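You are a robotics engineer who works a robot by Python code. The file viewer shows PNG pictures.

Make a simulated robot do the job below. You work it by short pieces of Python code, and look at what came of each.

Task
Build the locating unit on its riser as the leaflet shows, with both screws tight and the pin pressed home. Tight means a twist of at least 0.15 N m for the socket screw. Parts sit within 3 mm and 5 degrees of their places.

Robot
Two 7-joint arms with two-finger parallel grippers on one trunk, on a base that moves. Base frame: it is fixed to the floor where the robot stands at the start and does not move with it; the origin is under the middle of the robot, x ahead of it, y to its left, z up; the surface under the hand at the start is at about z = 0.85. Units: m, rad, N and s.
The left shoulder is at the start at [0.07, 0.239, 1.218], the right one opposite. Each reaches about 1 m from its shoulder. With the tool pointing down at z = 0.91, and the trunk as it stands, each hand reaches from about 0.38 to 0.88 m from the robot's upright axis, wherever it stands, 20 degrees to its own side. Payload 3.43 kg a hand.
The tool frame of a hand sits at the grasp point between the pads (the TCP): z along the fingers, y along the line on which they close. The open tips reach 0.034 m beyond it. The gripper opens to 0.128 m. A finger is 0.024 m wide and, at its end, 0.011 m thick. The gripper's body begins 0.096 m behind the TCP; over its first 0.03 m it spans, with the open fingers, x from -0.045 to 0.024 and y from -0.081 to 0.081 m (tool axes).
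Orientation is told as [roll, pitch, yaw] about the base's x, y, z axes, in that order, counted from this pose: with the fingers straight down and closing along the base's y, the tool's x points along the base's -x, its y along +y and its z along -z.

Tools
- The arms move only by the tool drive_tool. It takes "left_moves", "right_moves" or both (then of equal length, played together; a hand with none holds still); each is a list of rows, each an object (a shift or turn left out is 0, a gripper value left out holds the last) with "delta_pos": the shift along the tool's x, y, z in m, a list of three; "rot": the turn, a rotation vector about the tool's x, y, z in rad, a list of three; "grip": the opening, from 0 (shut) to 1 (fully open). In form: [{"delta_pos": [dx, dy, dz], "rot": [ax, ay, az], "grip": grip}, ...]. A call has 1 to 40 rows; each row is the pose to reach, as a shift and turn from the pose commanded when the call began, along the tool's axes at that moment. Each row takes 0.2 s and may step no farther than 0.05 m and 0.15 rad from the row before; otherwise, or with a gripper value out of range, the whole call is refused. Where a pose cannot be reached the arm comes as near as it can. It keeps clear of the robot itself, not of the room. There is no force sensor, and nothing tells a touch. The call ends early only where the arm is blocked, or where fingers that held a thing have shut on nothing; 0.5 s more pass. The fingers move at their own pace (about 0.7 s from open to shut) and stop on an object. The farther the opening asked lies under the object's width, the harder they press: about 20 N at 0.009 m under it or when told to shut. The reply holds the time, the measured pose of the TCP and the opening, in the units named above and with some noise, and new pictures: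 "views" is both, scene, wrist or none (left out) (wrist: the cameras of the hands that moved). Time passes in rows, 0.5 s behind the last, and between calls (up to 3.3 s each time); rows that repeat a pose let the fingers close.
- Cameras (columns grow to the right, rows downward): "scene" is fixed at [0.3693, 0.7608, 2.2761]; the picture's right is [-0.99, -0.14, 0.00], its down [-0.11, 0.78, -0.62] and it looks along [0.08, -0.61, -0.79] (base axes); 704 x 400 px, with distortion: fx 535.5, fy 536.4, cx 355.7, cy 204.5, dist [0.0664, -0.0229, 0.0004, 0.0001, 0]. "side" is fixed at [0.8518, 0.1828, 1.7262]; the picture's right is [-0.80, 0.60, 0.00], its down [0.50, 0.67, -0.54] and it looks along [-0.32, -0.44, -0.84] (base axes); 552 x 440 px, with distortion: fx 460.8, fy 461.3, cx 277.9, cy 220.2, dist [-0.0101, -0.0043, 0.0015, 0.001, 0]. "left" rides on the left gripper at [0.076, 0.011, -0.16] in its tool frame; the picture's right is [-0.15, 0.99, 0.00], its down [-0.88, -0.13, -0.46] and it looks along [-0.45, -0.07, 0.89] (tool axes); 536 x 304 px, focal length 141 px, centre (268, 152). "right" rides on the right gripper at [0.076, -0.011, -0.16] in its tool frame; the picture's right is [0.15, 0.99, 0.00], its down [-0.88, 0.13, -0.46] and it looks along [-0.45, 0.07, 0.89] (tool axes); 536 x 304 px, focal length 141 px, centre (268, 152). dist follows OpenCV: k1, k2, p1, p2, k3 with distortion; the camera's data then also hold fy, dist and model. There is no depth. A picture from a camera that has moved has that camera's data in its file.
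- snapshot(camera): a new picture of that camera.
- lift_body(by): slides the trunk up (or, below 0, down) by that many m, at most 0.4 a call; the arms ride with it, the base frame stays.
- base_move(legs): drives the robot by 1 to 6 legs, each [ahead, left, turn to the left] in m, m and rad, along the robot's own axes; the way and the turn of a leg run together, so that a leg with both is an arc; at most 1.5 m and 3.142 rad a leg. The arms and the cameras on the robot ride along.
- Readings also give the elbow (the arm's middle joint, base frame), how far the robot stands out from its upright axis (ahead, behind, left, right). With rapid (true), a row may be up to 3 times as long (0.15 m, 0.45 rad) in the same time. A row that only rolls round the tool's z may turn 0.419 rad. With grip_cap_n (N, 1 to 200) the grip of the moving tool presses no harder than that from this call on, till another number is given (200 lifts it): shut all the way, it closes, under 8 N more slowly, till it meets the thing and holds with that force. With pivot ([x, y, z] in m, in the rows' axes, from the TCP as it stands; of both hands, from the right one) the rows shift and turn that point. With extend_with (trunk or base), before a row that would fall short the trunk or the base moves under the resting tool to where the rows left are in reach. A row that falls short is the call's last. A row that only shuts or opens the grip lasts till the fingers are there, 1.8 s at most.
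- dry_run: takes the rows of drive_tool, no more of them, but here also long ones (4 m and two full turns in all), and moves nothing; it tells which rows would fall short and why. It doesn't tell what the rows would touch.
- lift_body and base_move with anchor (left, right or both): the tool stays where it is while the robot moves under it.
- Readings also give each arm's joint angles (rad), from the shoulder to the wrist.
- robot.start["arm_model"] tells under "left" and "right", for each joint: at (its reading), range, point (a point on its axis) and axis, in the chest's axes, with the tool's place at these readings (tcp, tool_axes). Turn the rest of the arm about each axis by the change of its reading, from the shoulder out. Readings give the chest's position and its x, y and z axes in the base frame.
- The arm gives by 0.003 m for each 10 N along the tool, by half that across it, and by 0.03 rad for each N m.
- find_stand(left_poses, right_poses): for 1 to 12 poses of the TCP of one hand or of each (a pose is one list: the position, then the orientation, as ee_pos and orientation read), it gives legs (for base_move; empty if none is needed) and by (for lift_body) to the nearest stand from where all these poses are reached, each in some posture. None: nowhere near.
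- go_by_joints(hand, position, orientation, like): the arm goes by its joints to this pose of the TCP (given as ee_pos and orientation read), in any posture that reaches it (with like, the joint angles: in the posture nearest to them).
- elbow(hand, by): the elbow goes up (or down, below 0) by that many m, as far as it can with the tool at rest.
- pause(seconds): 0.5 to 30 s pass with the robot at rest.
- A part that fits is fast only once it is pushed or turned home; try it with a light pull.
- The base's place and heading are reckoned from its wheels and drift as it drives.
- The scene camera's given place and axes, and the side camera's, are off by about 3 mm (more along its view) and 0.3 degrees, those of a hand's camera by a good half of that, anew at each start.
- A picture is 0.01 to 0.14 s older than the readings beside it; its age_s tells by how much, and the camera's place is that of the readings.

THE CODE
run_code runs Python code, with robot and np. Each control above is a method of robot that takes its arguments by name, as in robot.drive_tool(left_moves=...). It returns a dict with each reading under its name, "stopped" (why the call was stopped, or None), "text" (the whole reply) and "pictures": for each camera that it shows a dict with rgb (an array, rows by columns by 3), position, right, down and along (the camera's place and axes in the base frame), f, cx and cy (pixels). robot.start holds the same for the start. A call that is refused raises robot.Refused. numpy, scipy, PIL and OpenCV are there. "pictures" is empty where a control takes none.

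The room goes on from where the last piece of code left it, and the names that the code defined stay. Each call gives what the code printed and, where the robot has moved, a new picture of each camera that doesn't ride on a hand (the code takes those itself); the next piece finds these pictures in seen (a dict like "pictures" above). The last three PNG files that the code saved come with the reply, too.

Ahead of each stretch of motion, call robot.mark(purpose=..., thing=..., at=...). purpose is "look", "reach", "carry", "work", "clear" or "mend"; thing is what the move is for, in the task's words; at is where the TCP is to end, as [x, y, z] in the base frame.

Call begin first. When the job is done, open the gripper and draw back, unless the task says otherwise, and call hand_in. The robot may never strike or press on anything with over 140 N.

Request:
begin()

```text
The code runs in /workdir/runs/start0.
clock: 0.0
left_ee_pos: [0.586, 0.0269, 1.1595]
left_orientation: [0.002, 0.0, 0.0]
left_grip_width: 0.128
left_joint angles: [1.784, 0.307, -1.386, 1.609, -1.354, 1.806, -1.794]
left_elbow: [0.4782, 0.3363, 1.311]
right_ee_pos: [0.4383, -0.3945, 1.1973]
right_orientation: [0.002, 0.001, 0.0]
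right_grip_width: 0.1283
right_joint angles: [-0.202, 2.211, 0.415, 2.079, -0.948, 1.4, -2.485]
right_elbow: [0.154, -0.5749, 1.473]
trunk travel left (down, up): [-0.698, 0.242]
robot x, y, heading: [0.0008, 0.0035, -0.001]
stands out: [0.632, 0.299, 0.408, 0.666]
chest position: [0.0058, -0.0024, 1.2173]
chest axes: [[1.0, 0.0, -0.0036], [0.0, 1.0, 0.0013], [0.0036, -0.0013, 1.0]]
at 0 s; pictures: scene, side
```

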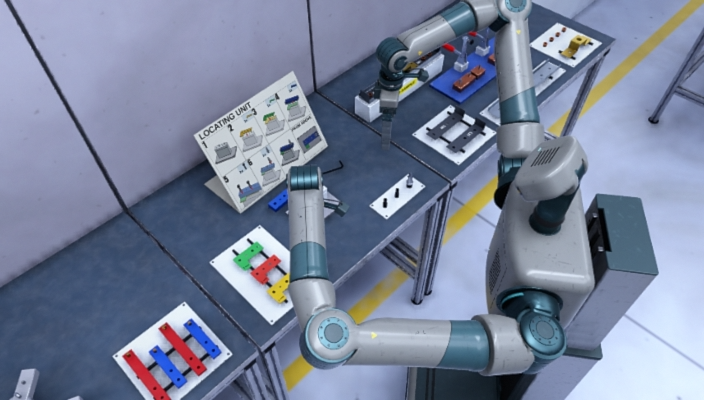

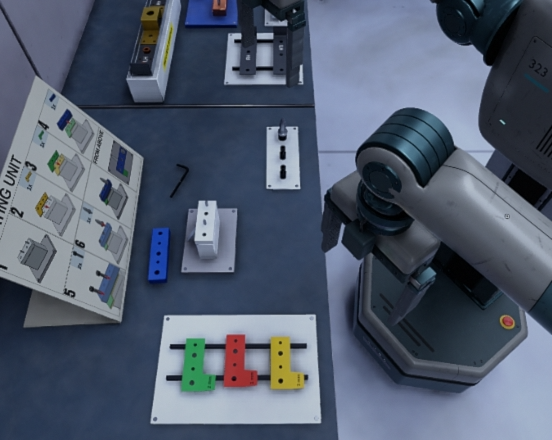

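```python
from PIL import Image
import cv2
print(robot.start.keys())
print(robot.start['text'])
print(robot.start['arm_model'])
P={}
for c in ['scene','side','left','right']:
    r=robot.snapshot(camera=c)
    P[c]=r['pictures'][c]
    print(c,{k:v for k,v in P[c].items() if k!='rgb'})
def save(img,name,box=None,s=1):
    im=Image.fromarray(img)
    if box: im=im.crop(box)
    im=im.resize((int(im.width*s),int(im.height*s)),Image.LANCZOS)
    im.save(name)
save(P['scene']['rgb'],'a.png',(180,60,340,220),6)
save(P['side']['rgb'],'b.png',(0,60,160,330),5)
save(P['left']['rgb'],'c.png',None,2.5)
```

```text
dict_keys(['stopped', 'text', 'clock', 'left_ee_pos', 'left_orientation', 'left_grip_width', 'left_joint angles', 'left_elbow', 'right_ee_pos', 'right_orientation', 'right_grip_width', 'right_joint angles', 'right_elbow', 'trunk travel left (down, up)', 'robot x, y, heading', 'stands out', 'chest position', 'chest axes', 'pictures', 'arm_model'])
clock: 0.0
left_ee_pos: [0.586, 0.0269, 1.1595]
left_orientation: [0.002, 0.0, 0.0]
left_grip_width: 0.128
left_joint angles: [1.784, 0.307, -1.386, 1.609, -1.354, 1.806, -1.794]
left_elbow: [0.4782, 0.3363, 1.311]
right_ee_pos: [0.4383, -0.3945, 1.1973]
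right_orientation: [0.002, 0.001, 0.0]
right_grip_width: 0.1283
right_joint angles: [-0.202, 2.211, 0.415, 2.079, -0.948, 1.4, -2.485]
right_elbow: [0.154, -0.5749, 1.473]
trunk travel left (down, up): [-0.698, 0.242]
robot x, y, heading: [0.0008, 0.0035, -0.001]
stands out: [0.632, 0.299, 0.408, 0.666]
chest position: [0.0058, -0.0024, 1.2173]
chest axes: [[1.0, 0.0, -0.0036], [0.0, 1.0, 0.0013], [0.0036, -0.0013, 1.0]]
{'left': {'at': [1.78373, 0.307, -1.38666, 1.60902, -1.35507, 1.80607, -1.7949], 'range': [[-1.15192, 2.96706], [-0.40143, 2.56563], [-2.56563, 2.56563], [0.03491, 2.51327], [-2.86234, 2.86234], [-2.00713, 2.00713], [-3.00197, 3.00197]], 'point': [[0.0656, 0.1649, 0.0004], [0.0656, 0.2411, 0.0003], [0.1853, 0.2799, 0.0265], [0.4726, 0.34, 0.0958], [0.5265, 0.2467, 0.1282], [0.5757, 0.0298, 0.1822], [0.576, 0.0297, 0.1272]], 'axis': [[0.0, -1.0, 0.0013], [-0.2148, 0.0013, 0.9766], [-0.931, -0.3024, -0.2044], [0.2653, -0.1759, -0.948], [-0.215, 0.9477, -0.236], [0.9749, 0.2226, 0.0057], [-0.0062, 0.0016, 1.0]], 'slides': [False, False, False, False, False, False, False], 'tcp': [0.5771, 0.0294, -0.0538], 'tool_axes': [[-1.0, -0.0004, -0.0062], [-0.0004, 1.0, -0.0016], [0.0062, -0.0016, -1.0]]}, 'right': {'at': [-0.20193, 2.21081, 0.41469, 2.07956, -0.94841, 1.39923, -2.48605], 'range': [[-1.15192, 2.96706], [-0.40143, 2.56563], [-2.56563, 2.56563], [0.03491, 2.51327], [-2.86234, 2.86234], [-2.00713, 2.00713], [-3.00197, 3.00197]], 'point': [[0.0656, -0.1617, 0.0008], [0.0656, -0.2378, 0.0009], [0.0807, -0.3408, 0.0763], [0.1474, -0.5732, 0.2567], [0.2502, -0.5275, 0.2576], [0.4292, -0.3901, 0.2194], [0.4296, -0.3901, 0.1644]], 'axis': [[0.0, -1.0, 0.0013], [-0.9804, 0.0003, 0.197], [0.1177, -0.8013, 0.5866], [-0.2504, 0.5477, 0.7983], [0.7819, 0.6006, -0.1668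], [-0.6098, 0.7926, -0.0048], [0.006, -0.0014, -1.0]], 'slides': [False, False, False, False, False, False, False], 'tcp': [0.4306, -0.3904, -0.0166], 'tool_axes': [[-1.0, -0.0003, -0.006], [-0.0003, 1.0, -0.0014], [0.006, -0.0014, -1.0]]}}
scene {'position': array([0.3693, 0.7608, 2.2761]), 'right': array([-0.9905, -0.1375,  0.    ]), 'down': array([-0.1083,  0.7799, -0.6165]), 'along': array([ 0.0848, -0.6106, -0.7874]), 'f': 535.5, 'cx': 355.7, 'cy': 204.5, 'fy': 536.4, 'dist': array([ 0.0664, -0.0229,  0.0004,  0.0001,  0.    ]), 'model': 'radial', 'age_s': 0.041}
side {'position': array([0.8518, 0.1828, 1.7262]), 'right': array([-0.8026,  0.5965,  0.    ]), 'down': array([ 0.5009,  0.674 , -0.5429]), 'along': array([-0.3238, -0.4357, -0.8398]), 'f': 460.8, 'cx': 277.9, 'cy': 220.2, 'fy': 461.3, 'dist': array([-0.0101, -0.0043,  0.0015,  0.001 ,  0.    ]), 'model': 'radial', 'age_s': 0.049}
left {'position': array([0.51  , 0.0373, 1.3198]), 'right': array([ 1.458e-01,  9.893e-01, -8.000e-04]), 'down': array([ 0.8816, -0.1296,  0.4538]), 'along': array([ 0.4488, -0.0668, -0.8912]), 'f': 140.7, 'cx': 268.0, 'cy': 152.0, 'age_s': 0.045}
right {'position': array([ 0.362 , -0.4044,  1.3548]), 'right': array([-1.483e-01,  9.890e-01,  2.000e-04]), 'down': array([0.8807, 0.132 , 0.4549]), 'along': array([ 0.4497,  0.0676, -0.8906]), 'f': 140.7, 'cx': 268.0, 'cy': 152.0, 'age_s': 0.029}
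at 0 s; pictures: a.png, b.png, c.png
```

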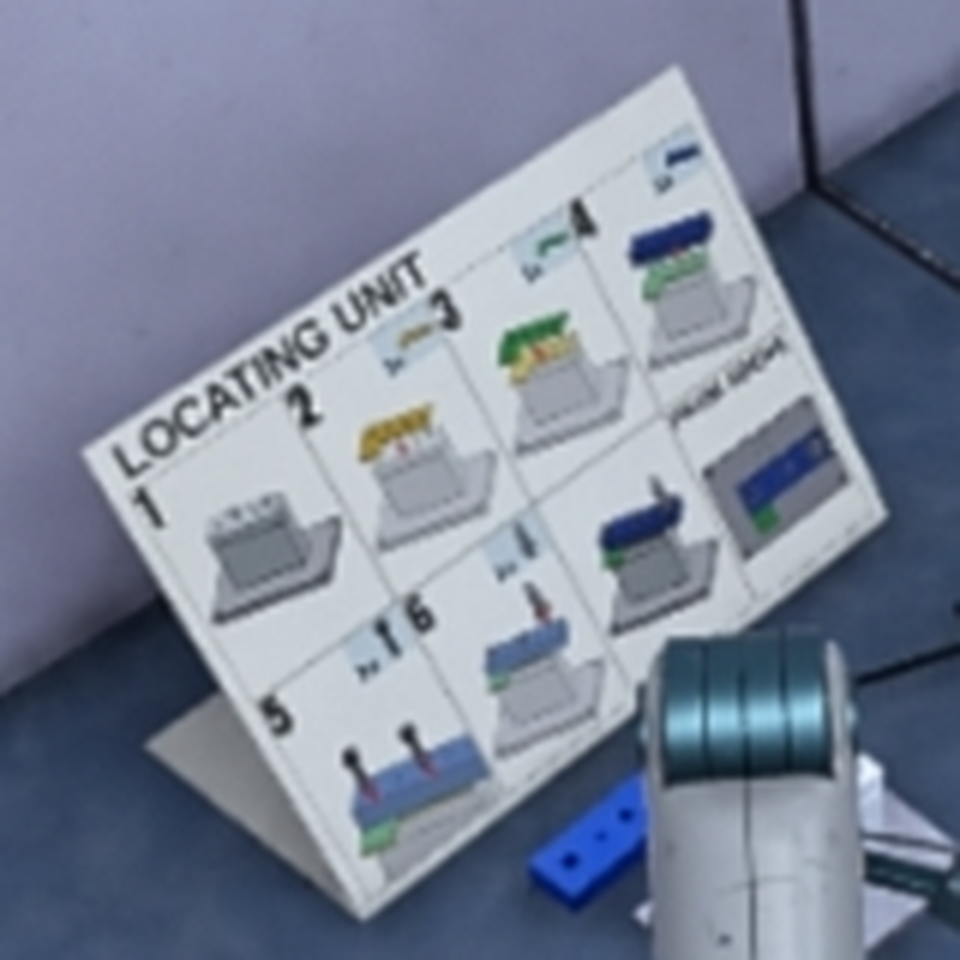

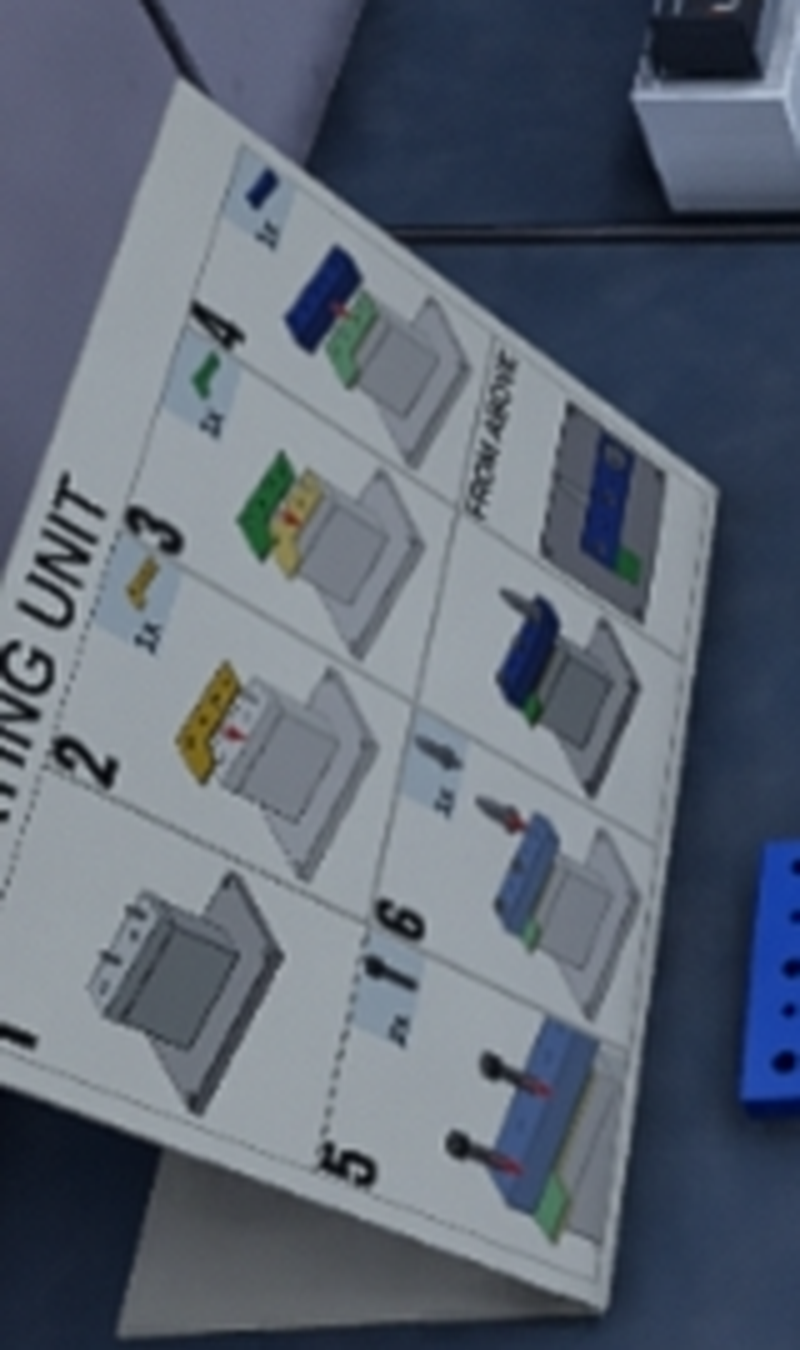

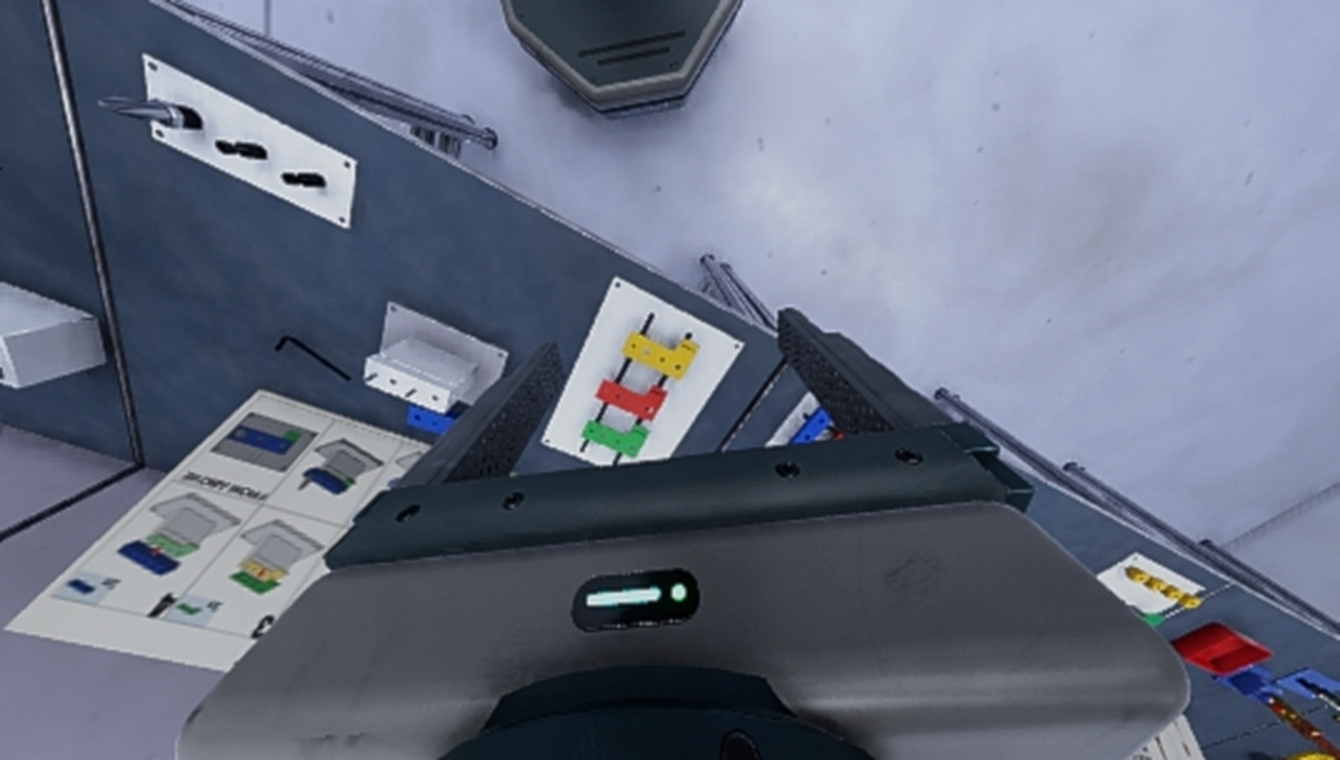

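```python
def avg(c,n=8):
    ims=[];
    for i in range(n):
        p=robot.snapshot(camera=c)['pictures'][c]
        ims.append(p['rgb'].astype(float))
    p=dict(p); p['rgb']=np.clip(np.mean(ims,0)+.5,0,255).astype(np.uint8); p['f32']=np.mean(ims,0)
    return p
r=robot.snapshot(camera='side'); print(r['text'])
for c in P: P[c]=avg(c)
r=robot.snapshot(camera='side'); print(r['text'])
save(P['side']['rgb'],'a.png',(135,110,315,300),6)
save(P['side']['rgb'],'b.png',(140,300,330,435),6)
save(P['right']['rgb'],'c.png',None,2.5)
```

```text
taken
taken
at 0 s; pictures: a.png, b.png, c.png
```

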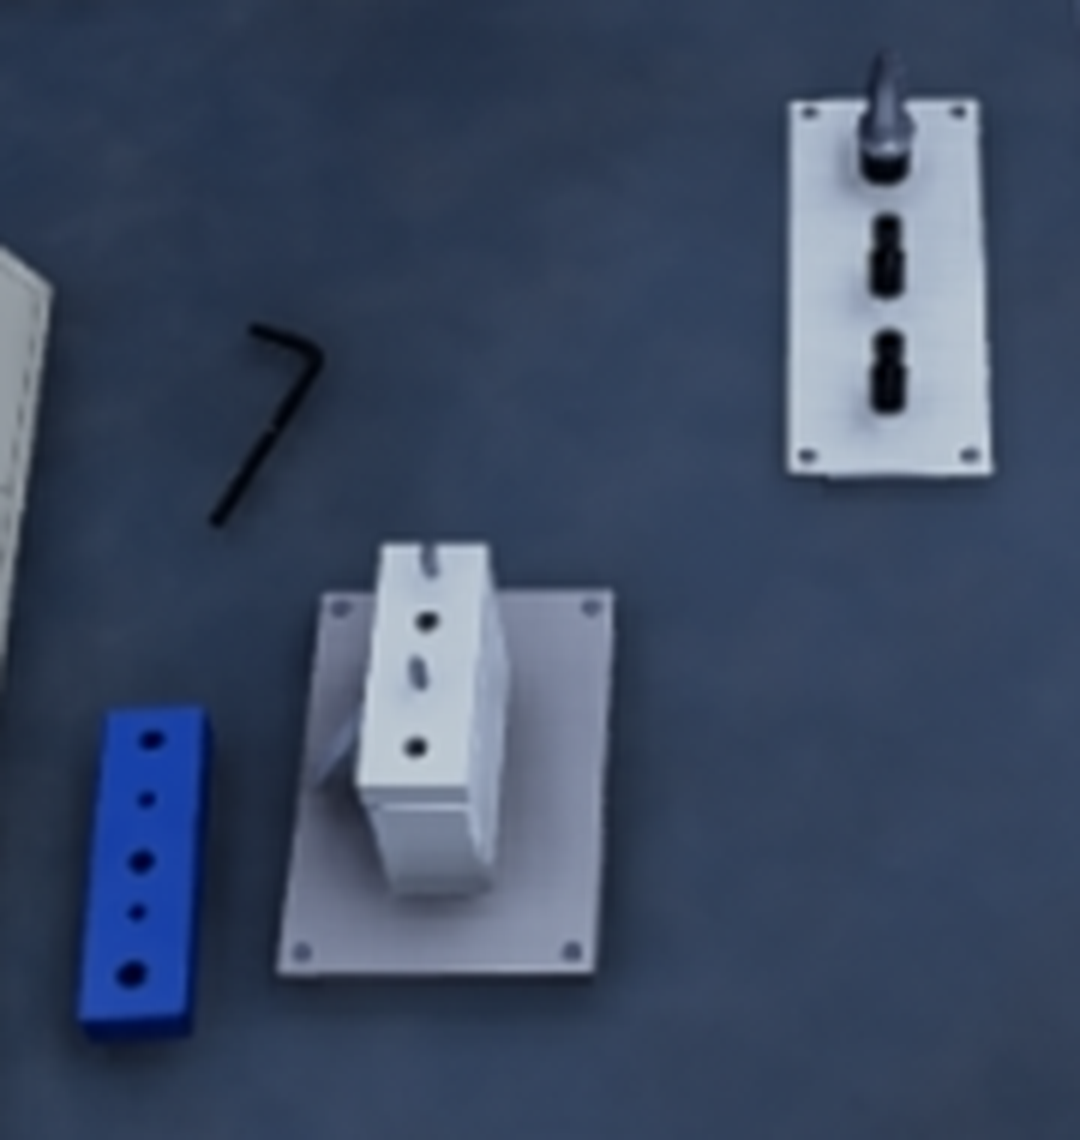

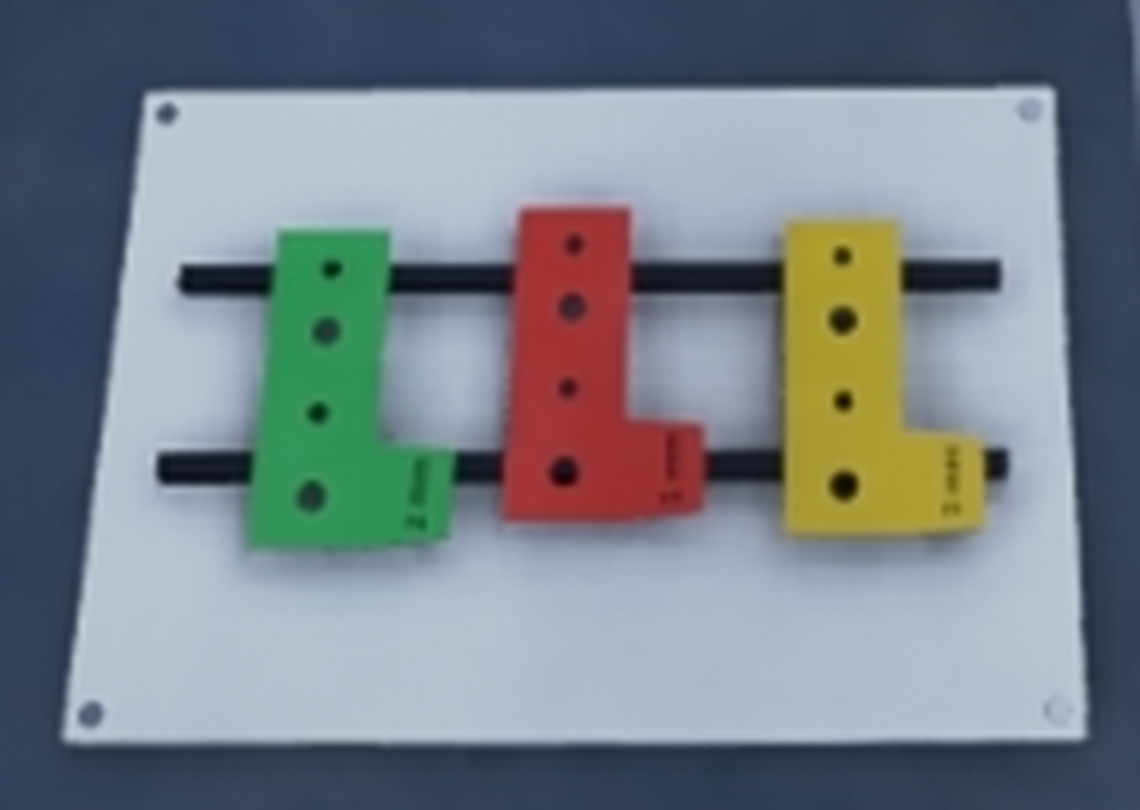

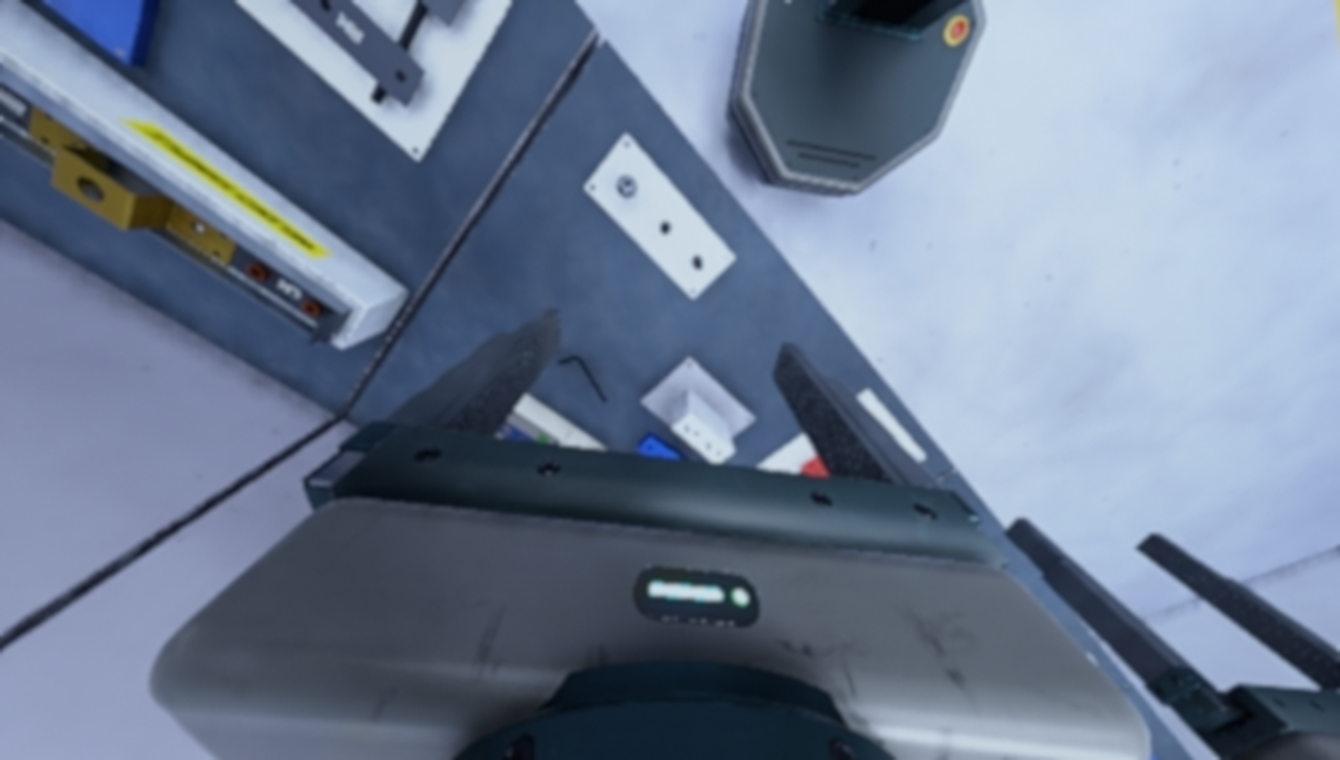

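```python
def camK(p):
    return np.array([[p['f'],0,p['cx']],[0,p.get('fy',p['f']),p['cy']],[0,0,1]]), np.array(p.get('dist',np.zeros(5)),float)
def camR(p):
    R=np.array([p['right'],p['down'],p['along']]); U,S,Vt=np.linalg.svd(R); return U@Vt
def ray(p,uv):
    K,d=camK(p)
    x=cv2.undistortPoints(np.array([[uv]],float),K,d)[0,0]
    v=camR(p).T@np.array([x[0],x[1],1]); return v/np.linalg.norm(v)
def onz(p,uv,z):
    v=ray(p,uv); o=np.array(p['position']); return o+v*(z-o[2])/v[2]
def proj(p,X):
    K,d=camK(p); X=np.atleast_2d(np.array(X,float))
    Xc=(X-p['position'])@camR(p).T
    uv,_=cv2.projectPoints(Xc,np.zeros(3),np.zeros(3),K,d); return uv[:,0,:]
def tri(obs):
    A=np.zeros((3,3));b=np.zeros(3)
    for p,uv in obs:
        v=ray(p,uv);M=np.eye(3)-np.outer(v,v);A+=M;b+=M@p['position']
    X=np.linalg.solve(A,b)
    return X,[np.round(proj(p,X)[0]-uv,2) for p,uv in obs]
def rect(img,quad,W,H):
    M=cv2.getPerspectiveTransform(np.float32(quad),np.float32([[0,0],[W,0],[W,H],[0,H]]))
    return cv2.warpPerspective(img,M,(W,H),flags=cv2.INTER_LANCZOS4)
np.set_printoptions(precision=4,suppress=True)
sc=[(180+80/6-.5,60+452/6-.5),(180+675/6-.5,60+65/6-.5),(180+888/6-.5,60+518/6-.5),(180+362/6-.5,60+920/6-.5)]
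sd=[None,(182/5-.5,60+78/5-.5),(718/5-.5,60+490/5-.5),(607/5-.5,60+1312/5-.5)]
C=[None]+[tri([(P['scene'],sc[i]),(P['side'],sd[i])]) for i in (1,2,3)]
print(C)
c0=C[1][0]+C[3][0]-C[2][0]
sd[0]=proj(P['side'],c0)[0]
print(c0)
Image.fromarray(rect(P['scene']['rgb'],sc,1500,1060)).save('a.png')
im=rect(P['side']['rgb'],sd,1500,1060)
Image.fromarray(np.clip(im*1.5,0,255).astype(np.uint8)).save('b.png')
```

```text
[None, (array([ 0.7964, -0.7078,  1.103 ]), [array([-0.36, -1.8 ]), array([2.35, 2.47])]), (array([ 0.6691, -0.6336,  0.8272]), [array([ 0.27, -1.65]), array([1.09, 2.28])]), (array([ 0.9096, -0.2773,  0.8238]), [array([ 0.26, -0.32]), array([-0.01,  0.69])])]
[ 1.037  -0.3516  1.0996]
at 0 s; pictures: a.png, b.png
```

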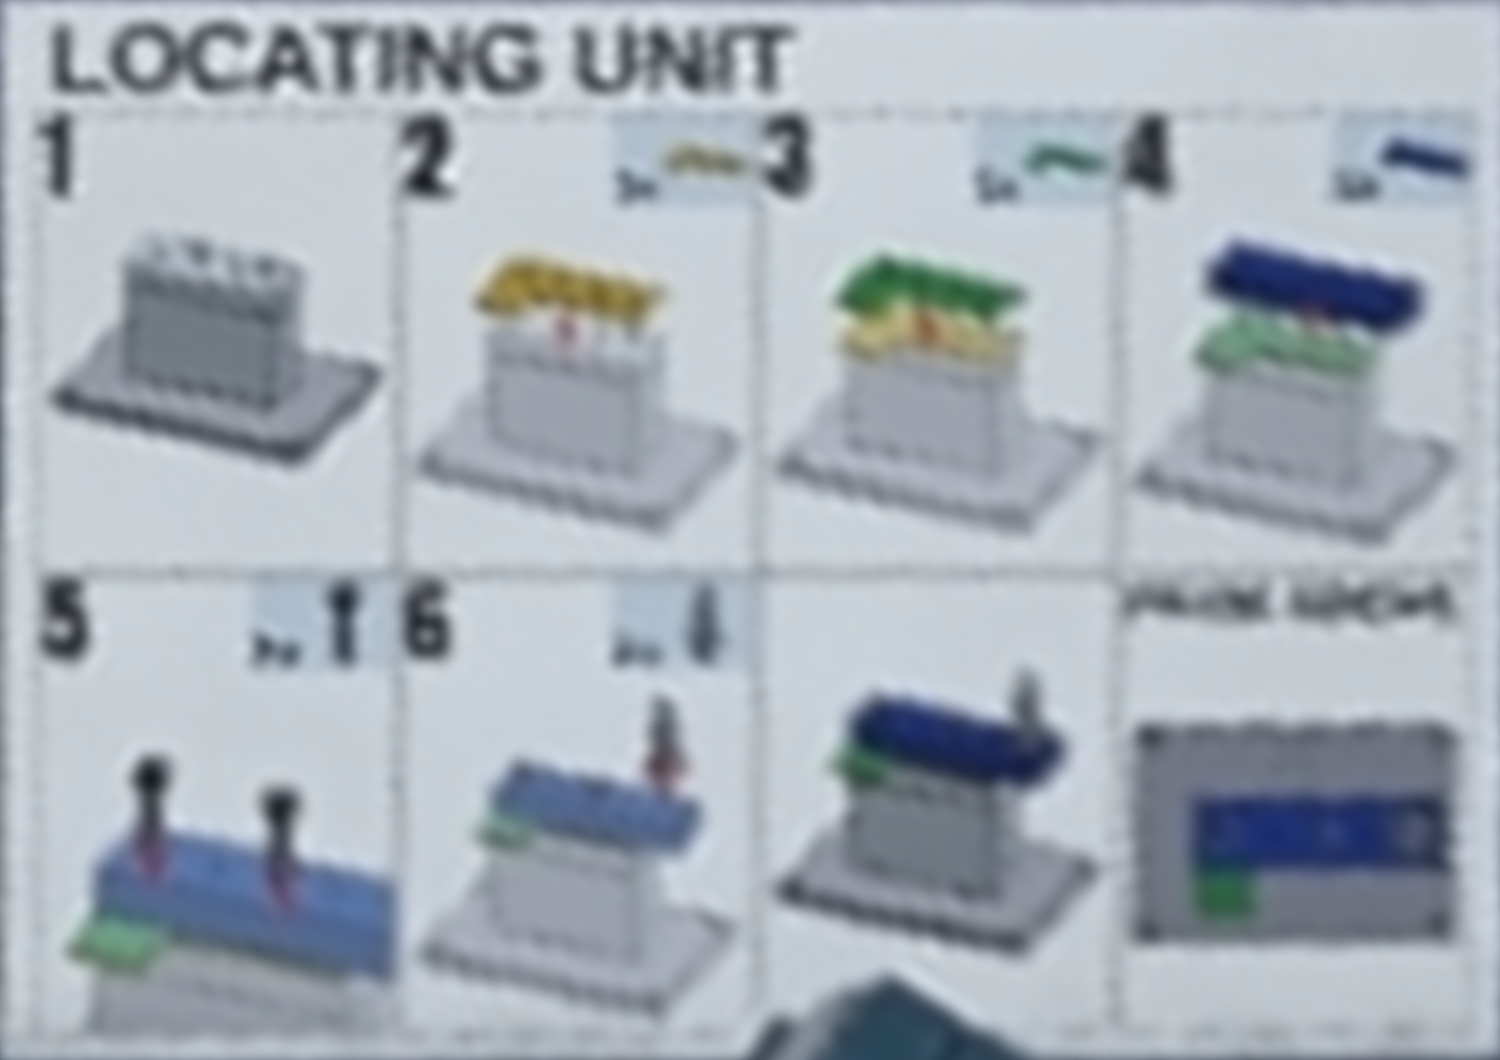

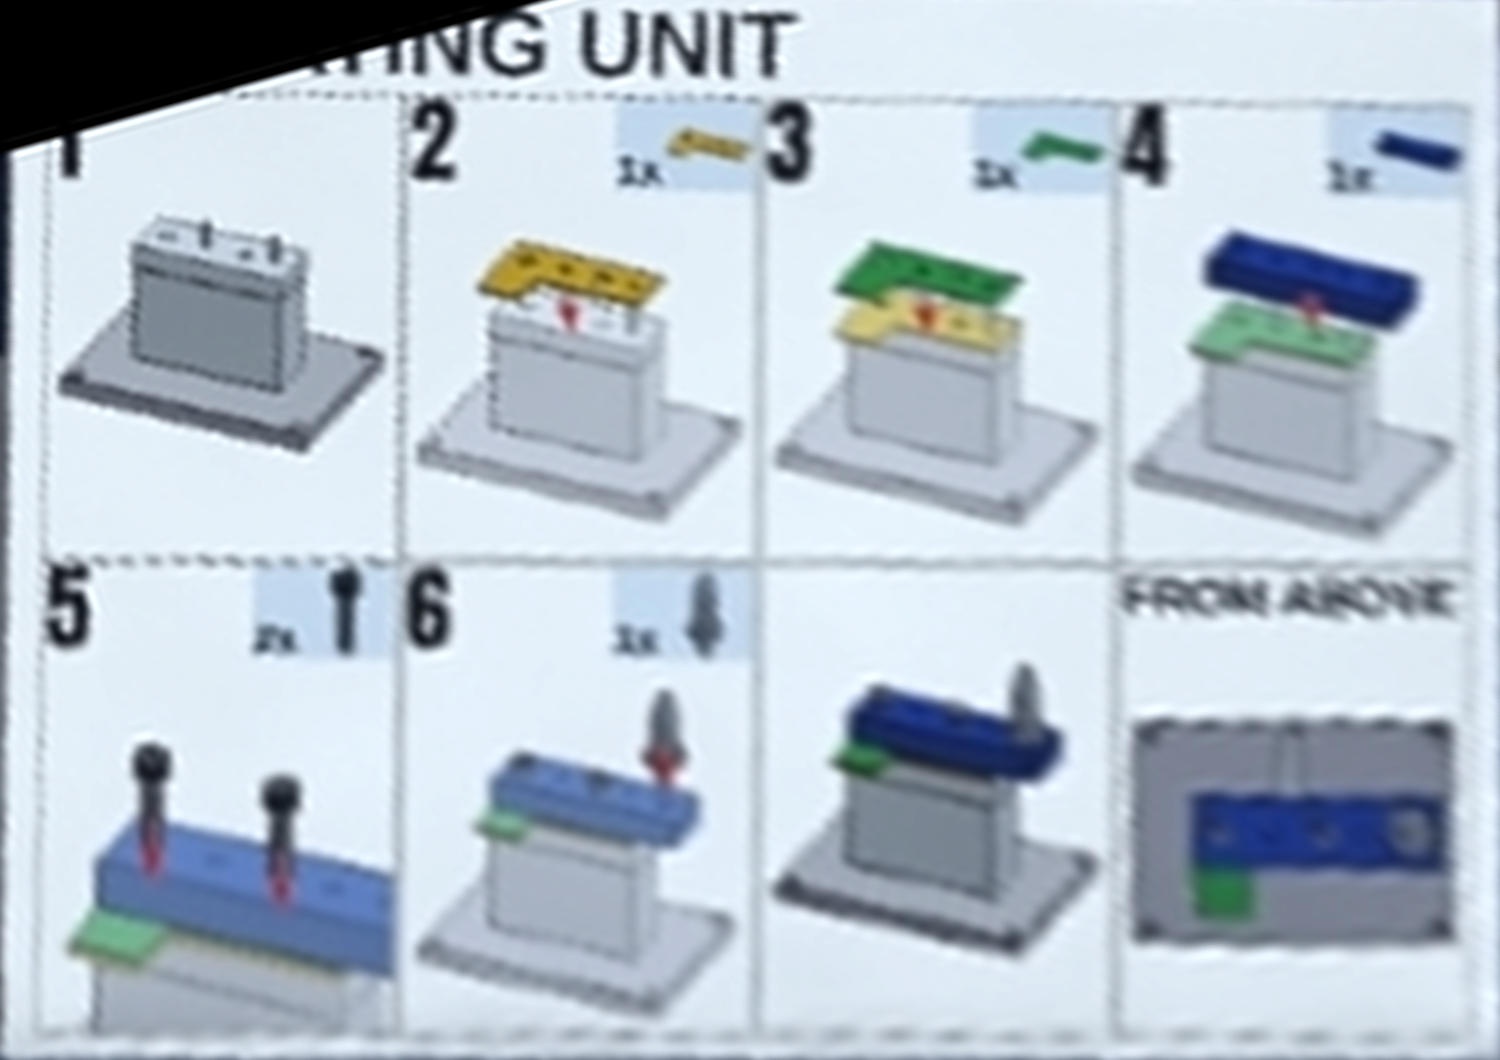

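```python
r=robot.snapshot(camera='right'); print(r.keys())
for c in ['left','right']:
    L=[robot.snapshot(camera=c)['pictures'][c] for i in range(6)]
    for p in L: print(c,p['position'],p['right'],p['along'],p['age_s'])
    print(np.std([p['rgb'].astype(float) for p in L],0).mean())
for c in ['side','scene']:
    L=[robot.snapshot(camera=c)['pictures'][c] for i in range(6)]
    print(np.std([p['rgb'].astype(float) for p in L],0).mean())
r=robot.dry_run(left_moves=[{'delta_pos':[0,0,0.01]}]); print(r)
print([m for m in dir(robot) if not m.startswith('_')])
save(P['left']['rgb'],'a.png',(30,10,220,185),6)
save(P['left']['rgb'],'b.png',(205,100,315,195),10)
save(P['scene']['rgb'],'c.png',(200,150,440,335),5)
```

```text
dict_keys(['stopped', 'text', 'taken', 'pictures'])
left [0.51   0.0373 1.3198] [ 0.1458  0.9893 -0.0008] [ 0.4488 -0.0668 -0.8912] 0.045
left [0.51   0.0373 1.3198] [ 0.1458  0.9893 -0.0008] [ 0.4488 -0.0668 -0.8912] 0.045
left [0.51   0.0373 1.3198] [ 0.1458  0.9893 -0.0008] [ 0.4488 -0.0668 -0.8912] 0.045
left [0.51   0.0373 1.3198] [ 0.1458  0.9893 -0.0008] [ 0.4488 -0.0668 -0.8912] 0.045
left [0.51   0.0373 1.3198] [ 0.1458  0.9893 -0.0008] [ 0.4488 -0.0668 -0.8912] 0.045
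left [0.51   0.0373 1.3198] [ 0.1458  0.9893 -0.0008] [ 0.4488 -0.0668 -0.8912] 0.045
4.671837315566034
right [ 0.362  -0.4044  1.3548] [-0.1483  0.989   0.0002] [ 0.4497  0.0676 -0.8906] 0.029
right [ 0.362  -0.4044  1.3548] [-0.1483  0.989   0.0002] [ 0.4497  0.0676 -0.8906] 0.029
right [ 0.362  -0.4044  1.3548] [-0.1483  0.989   0.0002] [ 0.4497  0.0676 -0.8906] 0.029
right [ 0.362  -0.4044  1.3548] [-0.1483  0.989   0.0002] [ 0.4497  0.0676 -0.8906] 0.029
right [ 0.362  -0.4044  1.3548] [-0.1483  0.989   0.0002] [ 0.4497  0.0676 -0.8906] 0.029
right [ 0.362  -0.4044  1.3548] [-0.1483  0.989   0.0002] [ 0.4497  0.0676 -0.8906] 0.029
4.0883347298852115
0.6629861478477449
0.6604398963401273
{'stopped': None, 'text': 'every row is in reach', 'every row is in reach': '', 'pictures': {}}
['Refused', 'start']
at 0 s; pictures: scene, side, a.png, b.png, c.png
```

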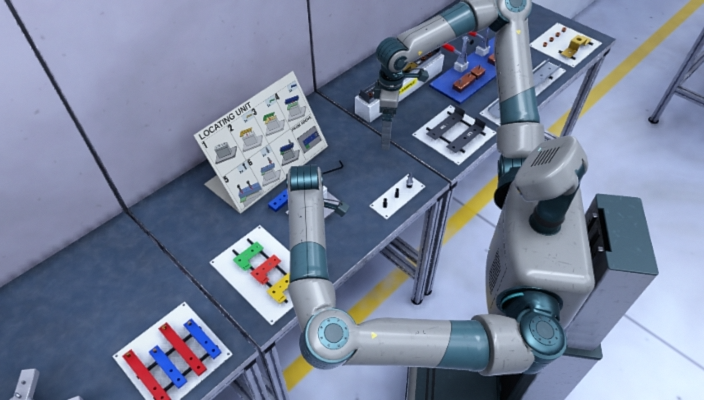

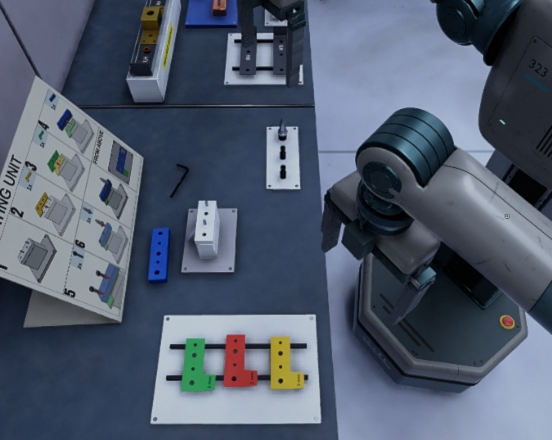

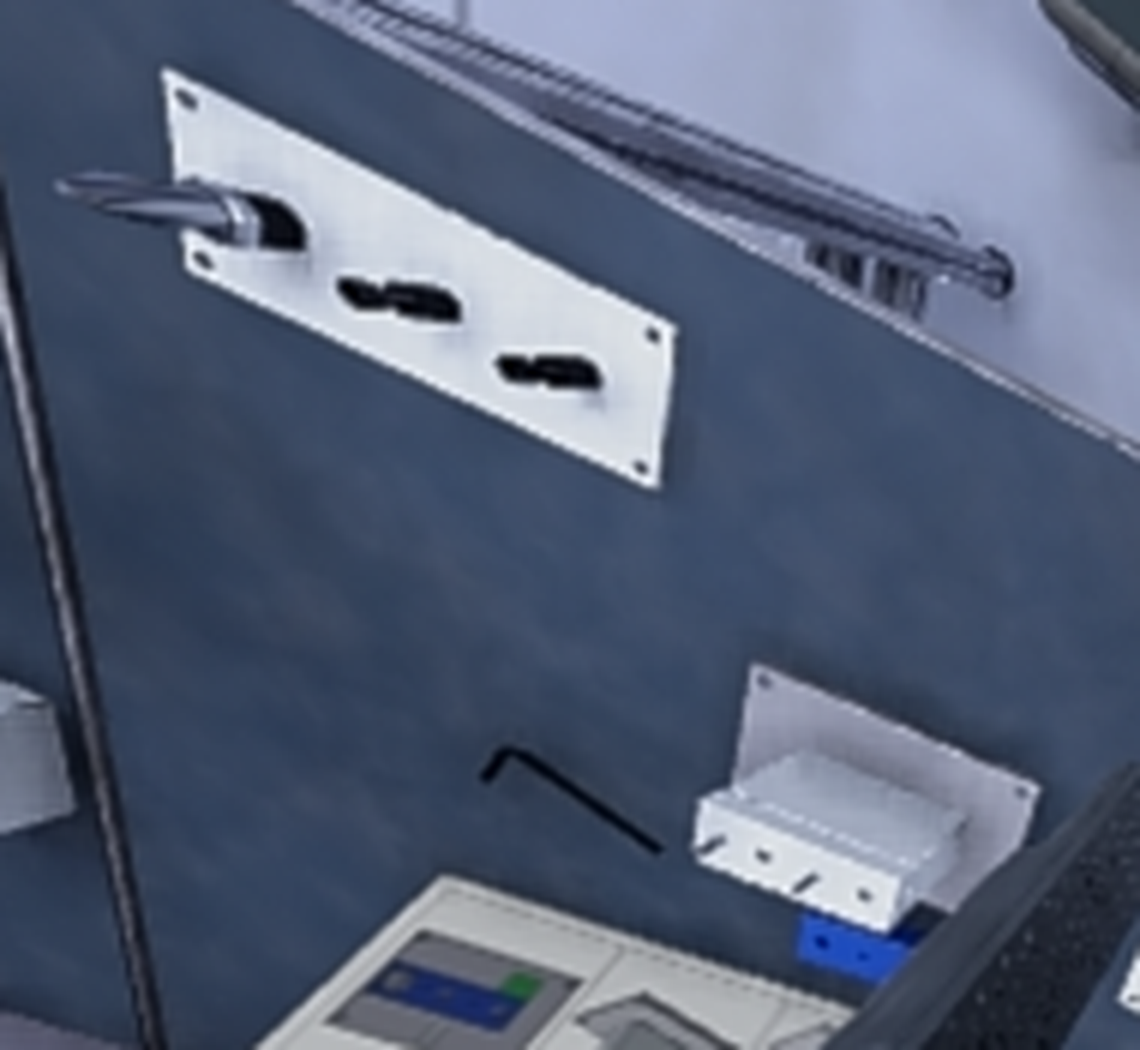

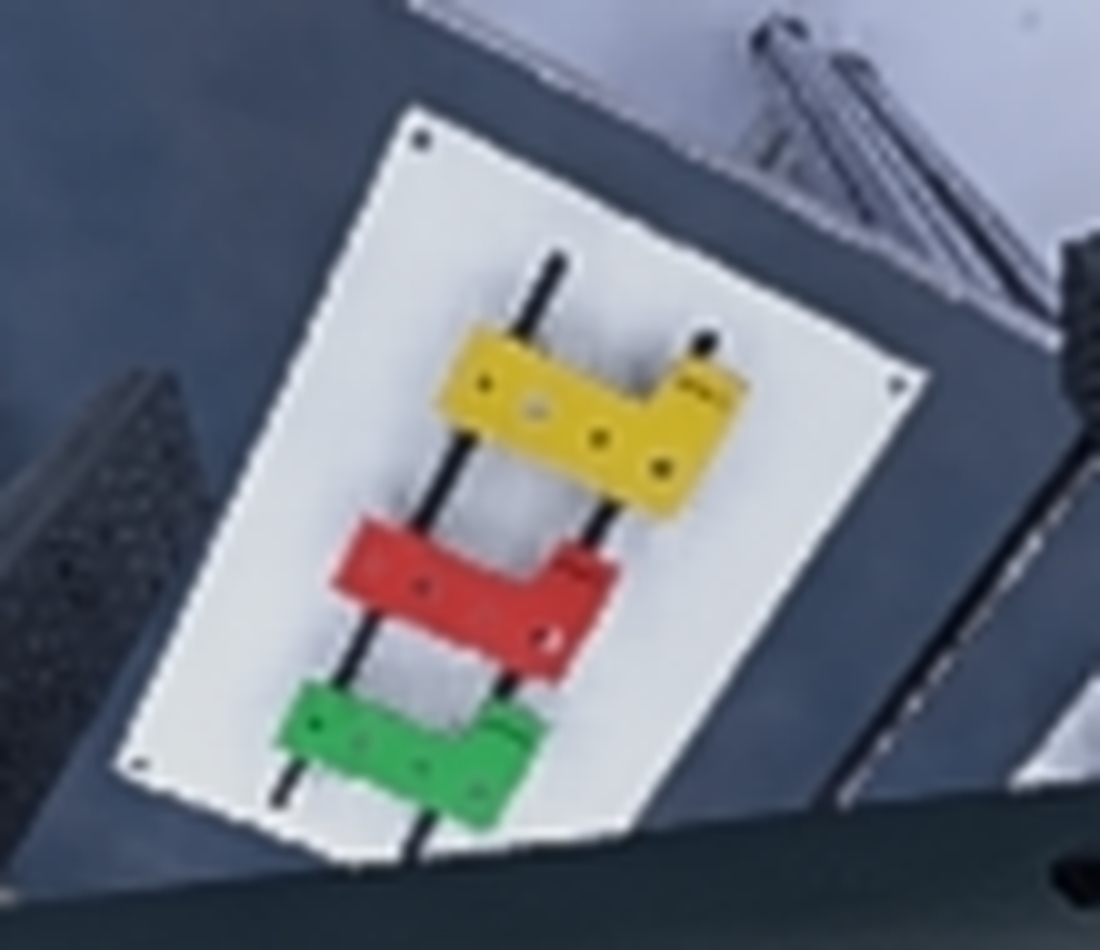

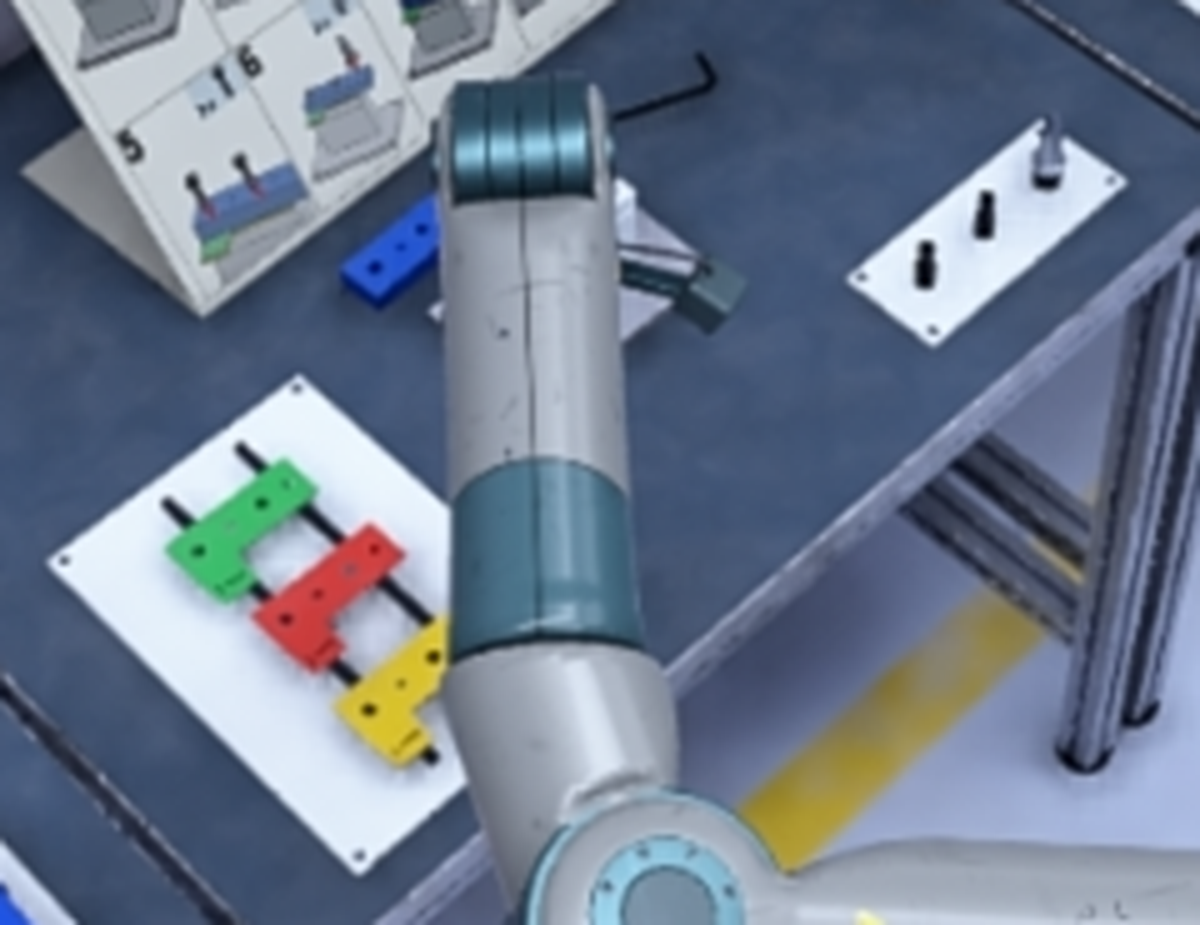

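```python
P['left']=avg('left',20);P['right']=avg('right',20)
save(P['right']['rgb'],'a.png',(210,45,345,200),8)
save(P['left']['rgb'],'b.png',(100,110,215,180),12)
```

```text
at 0 s; pictures: a.png, b.png
```

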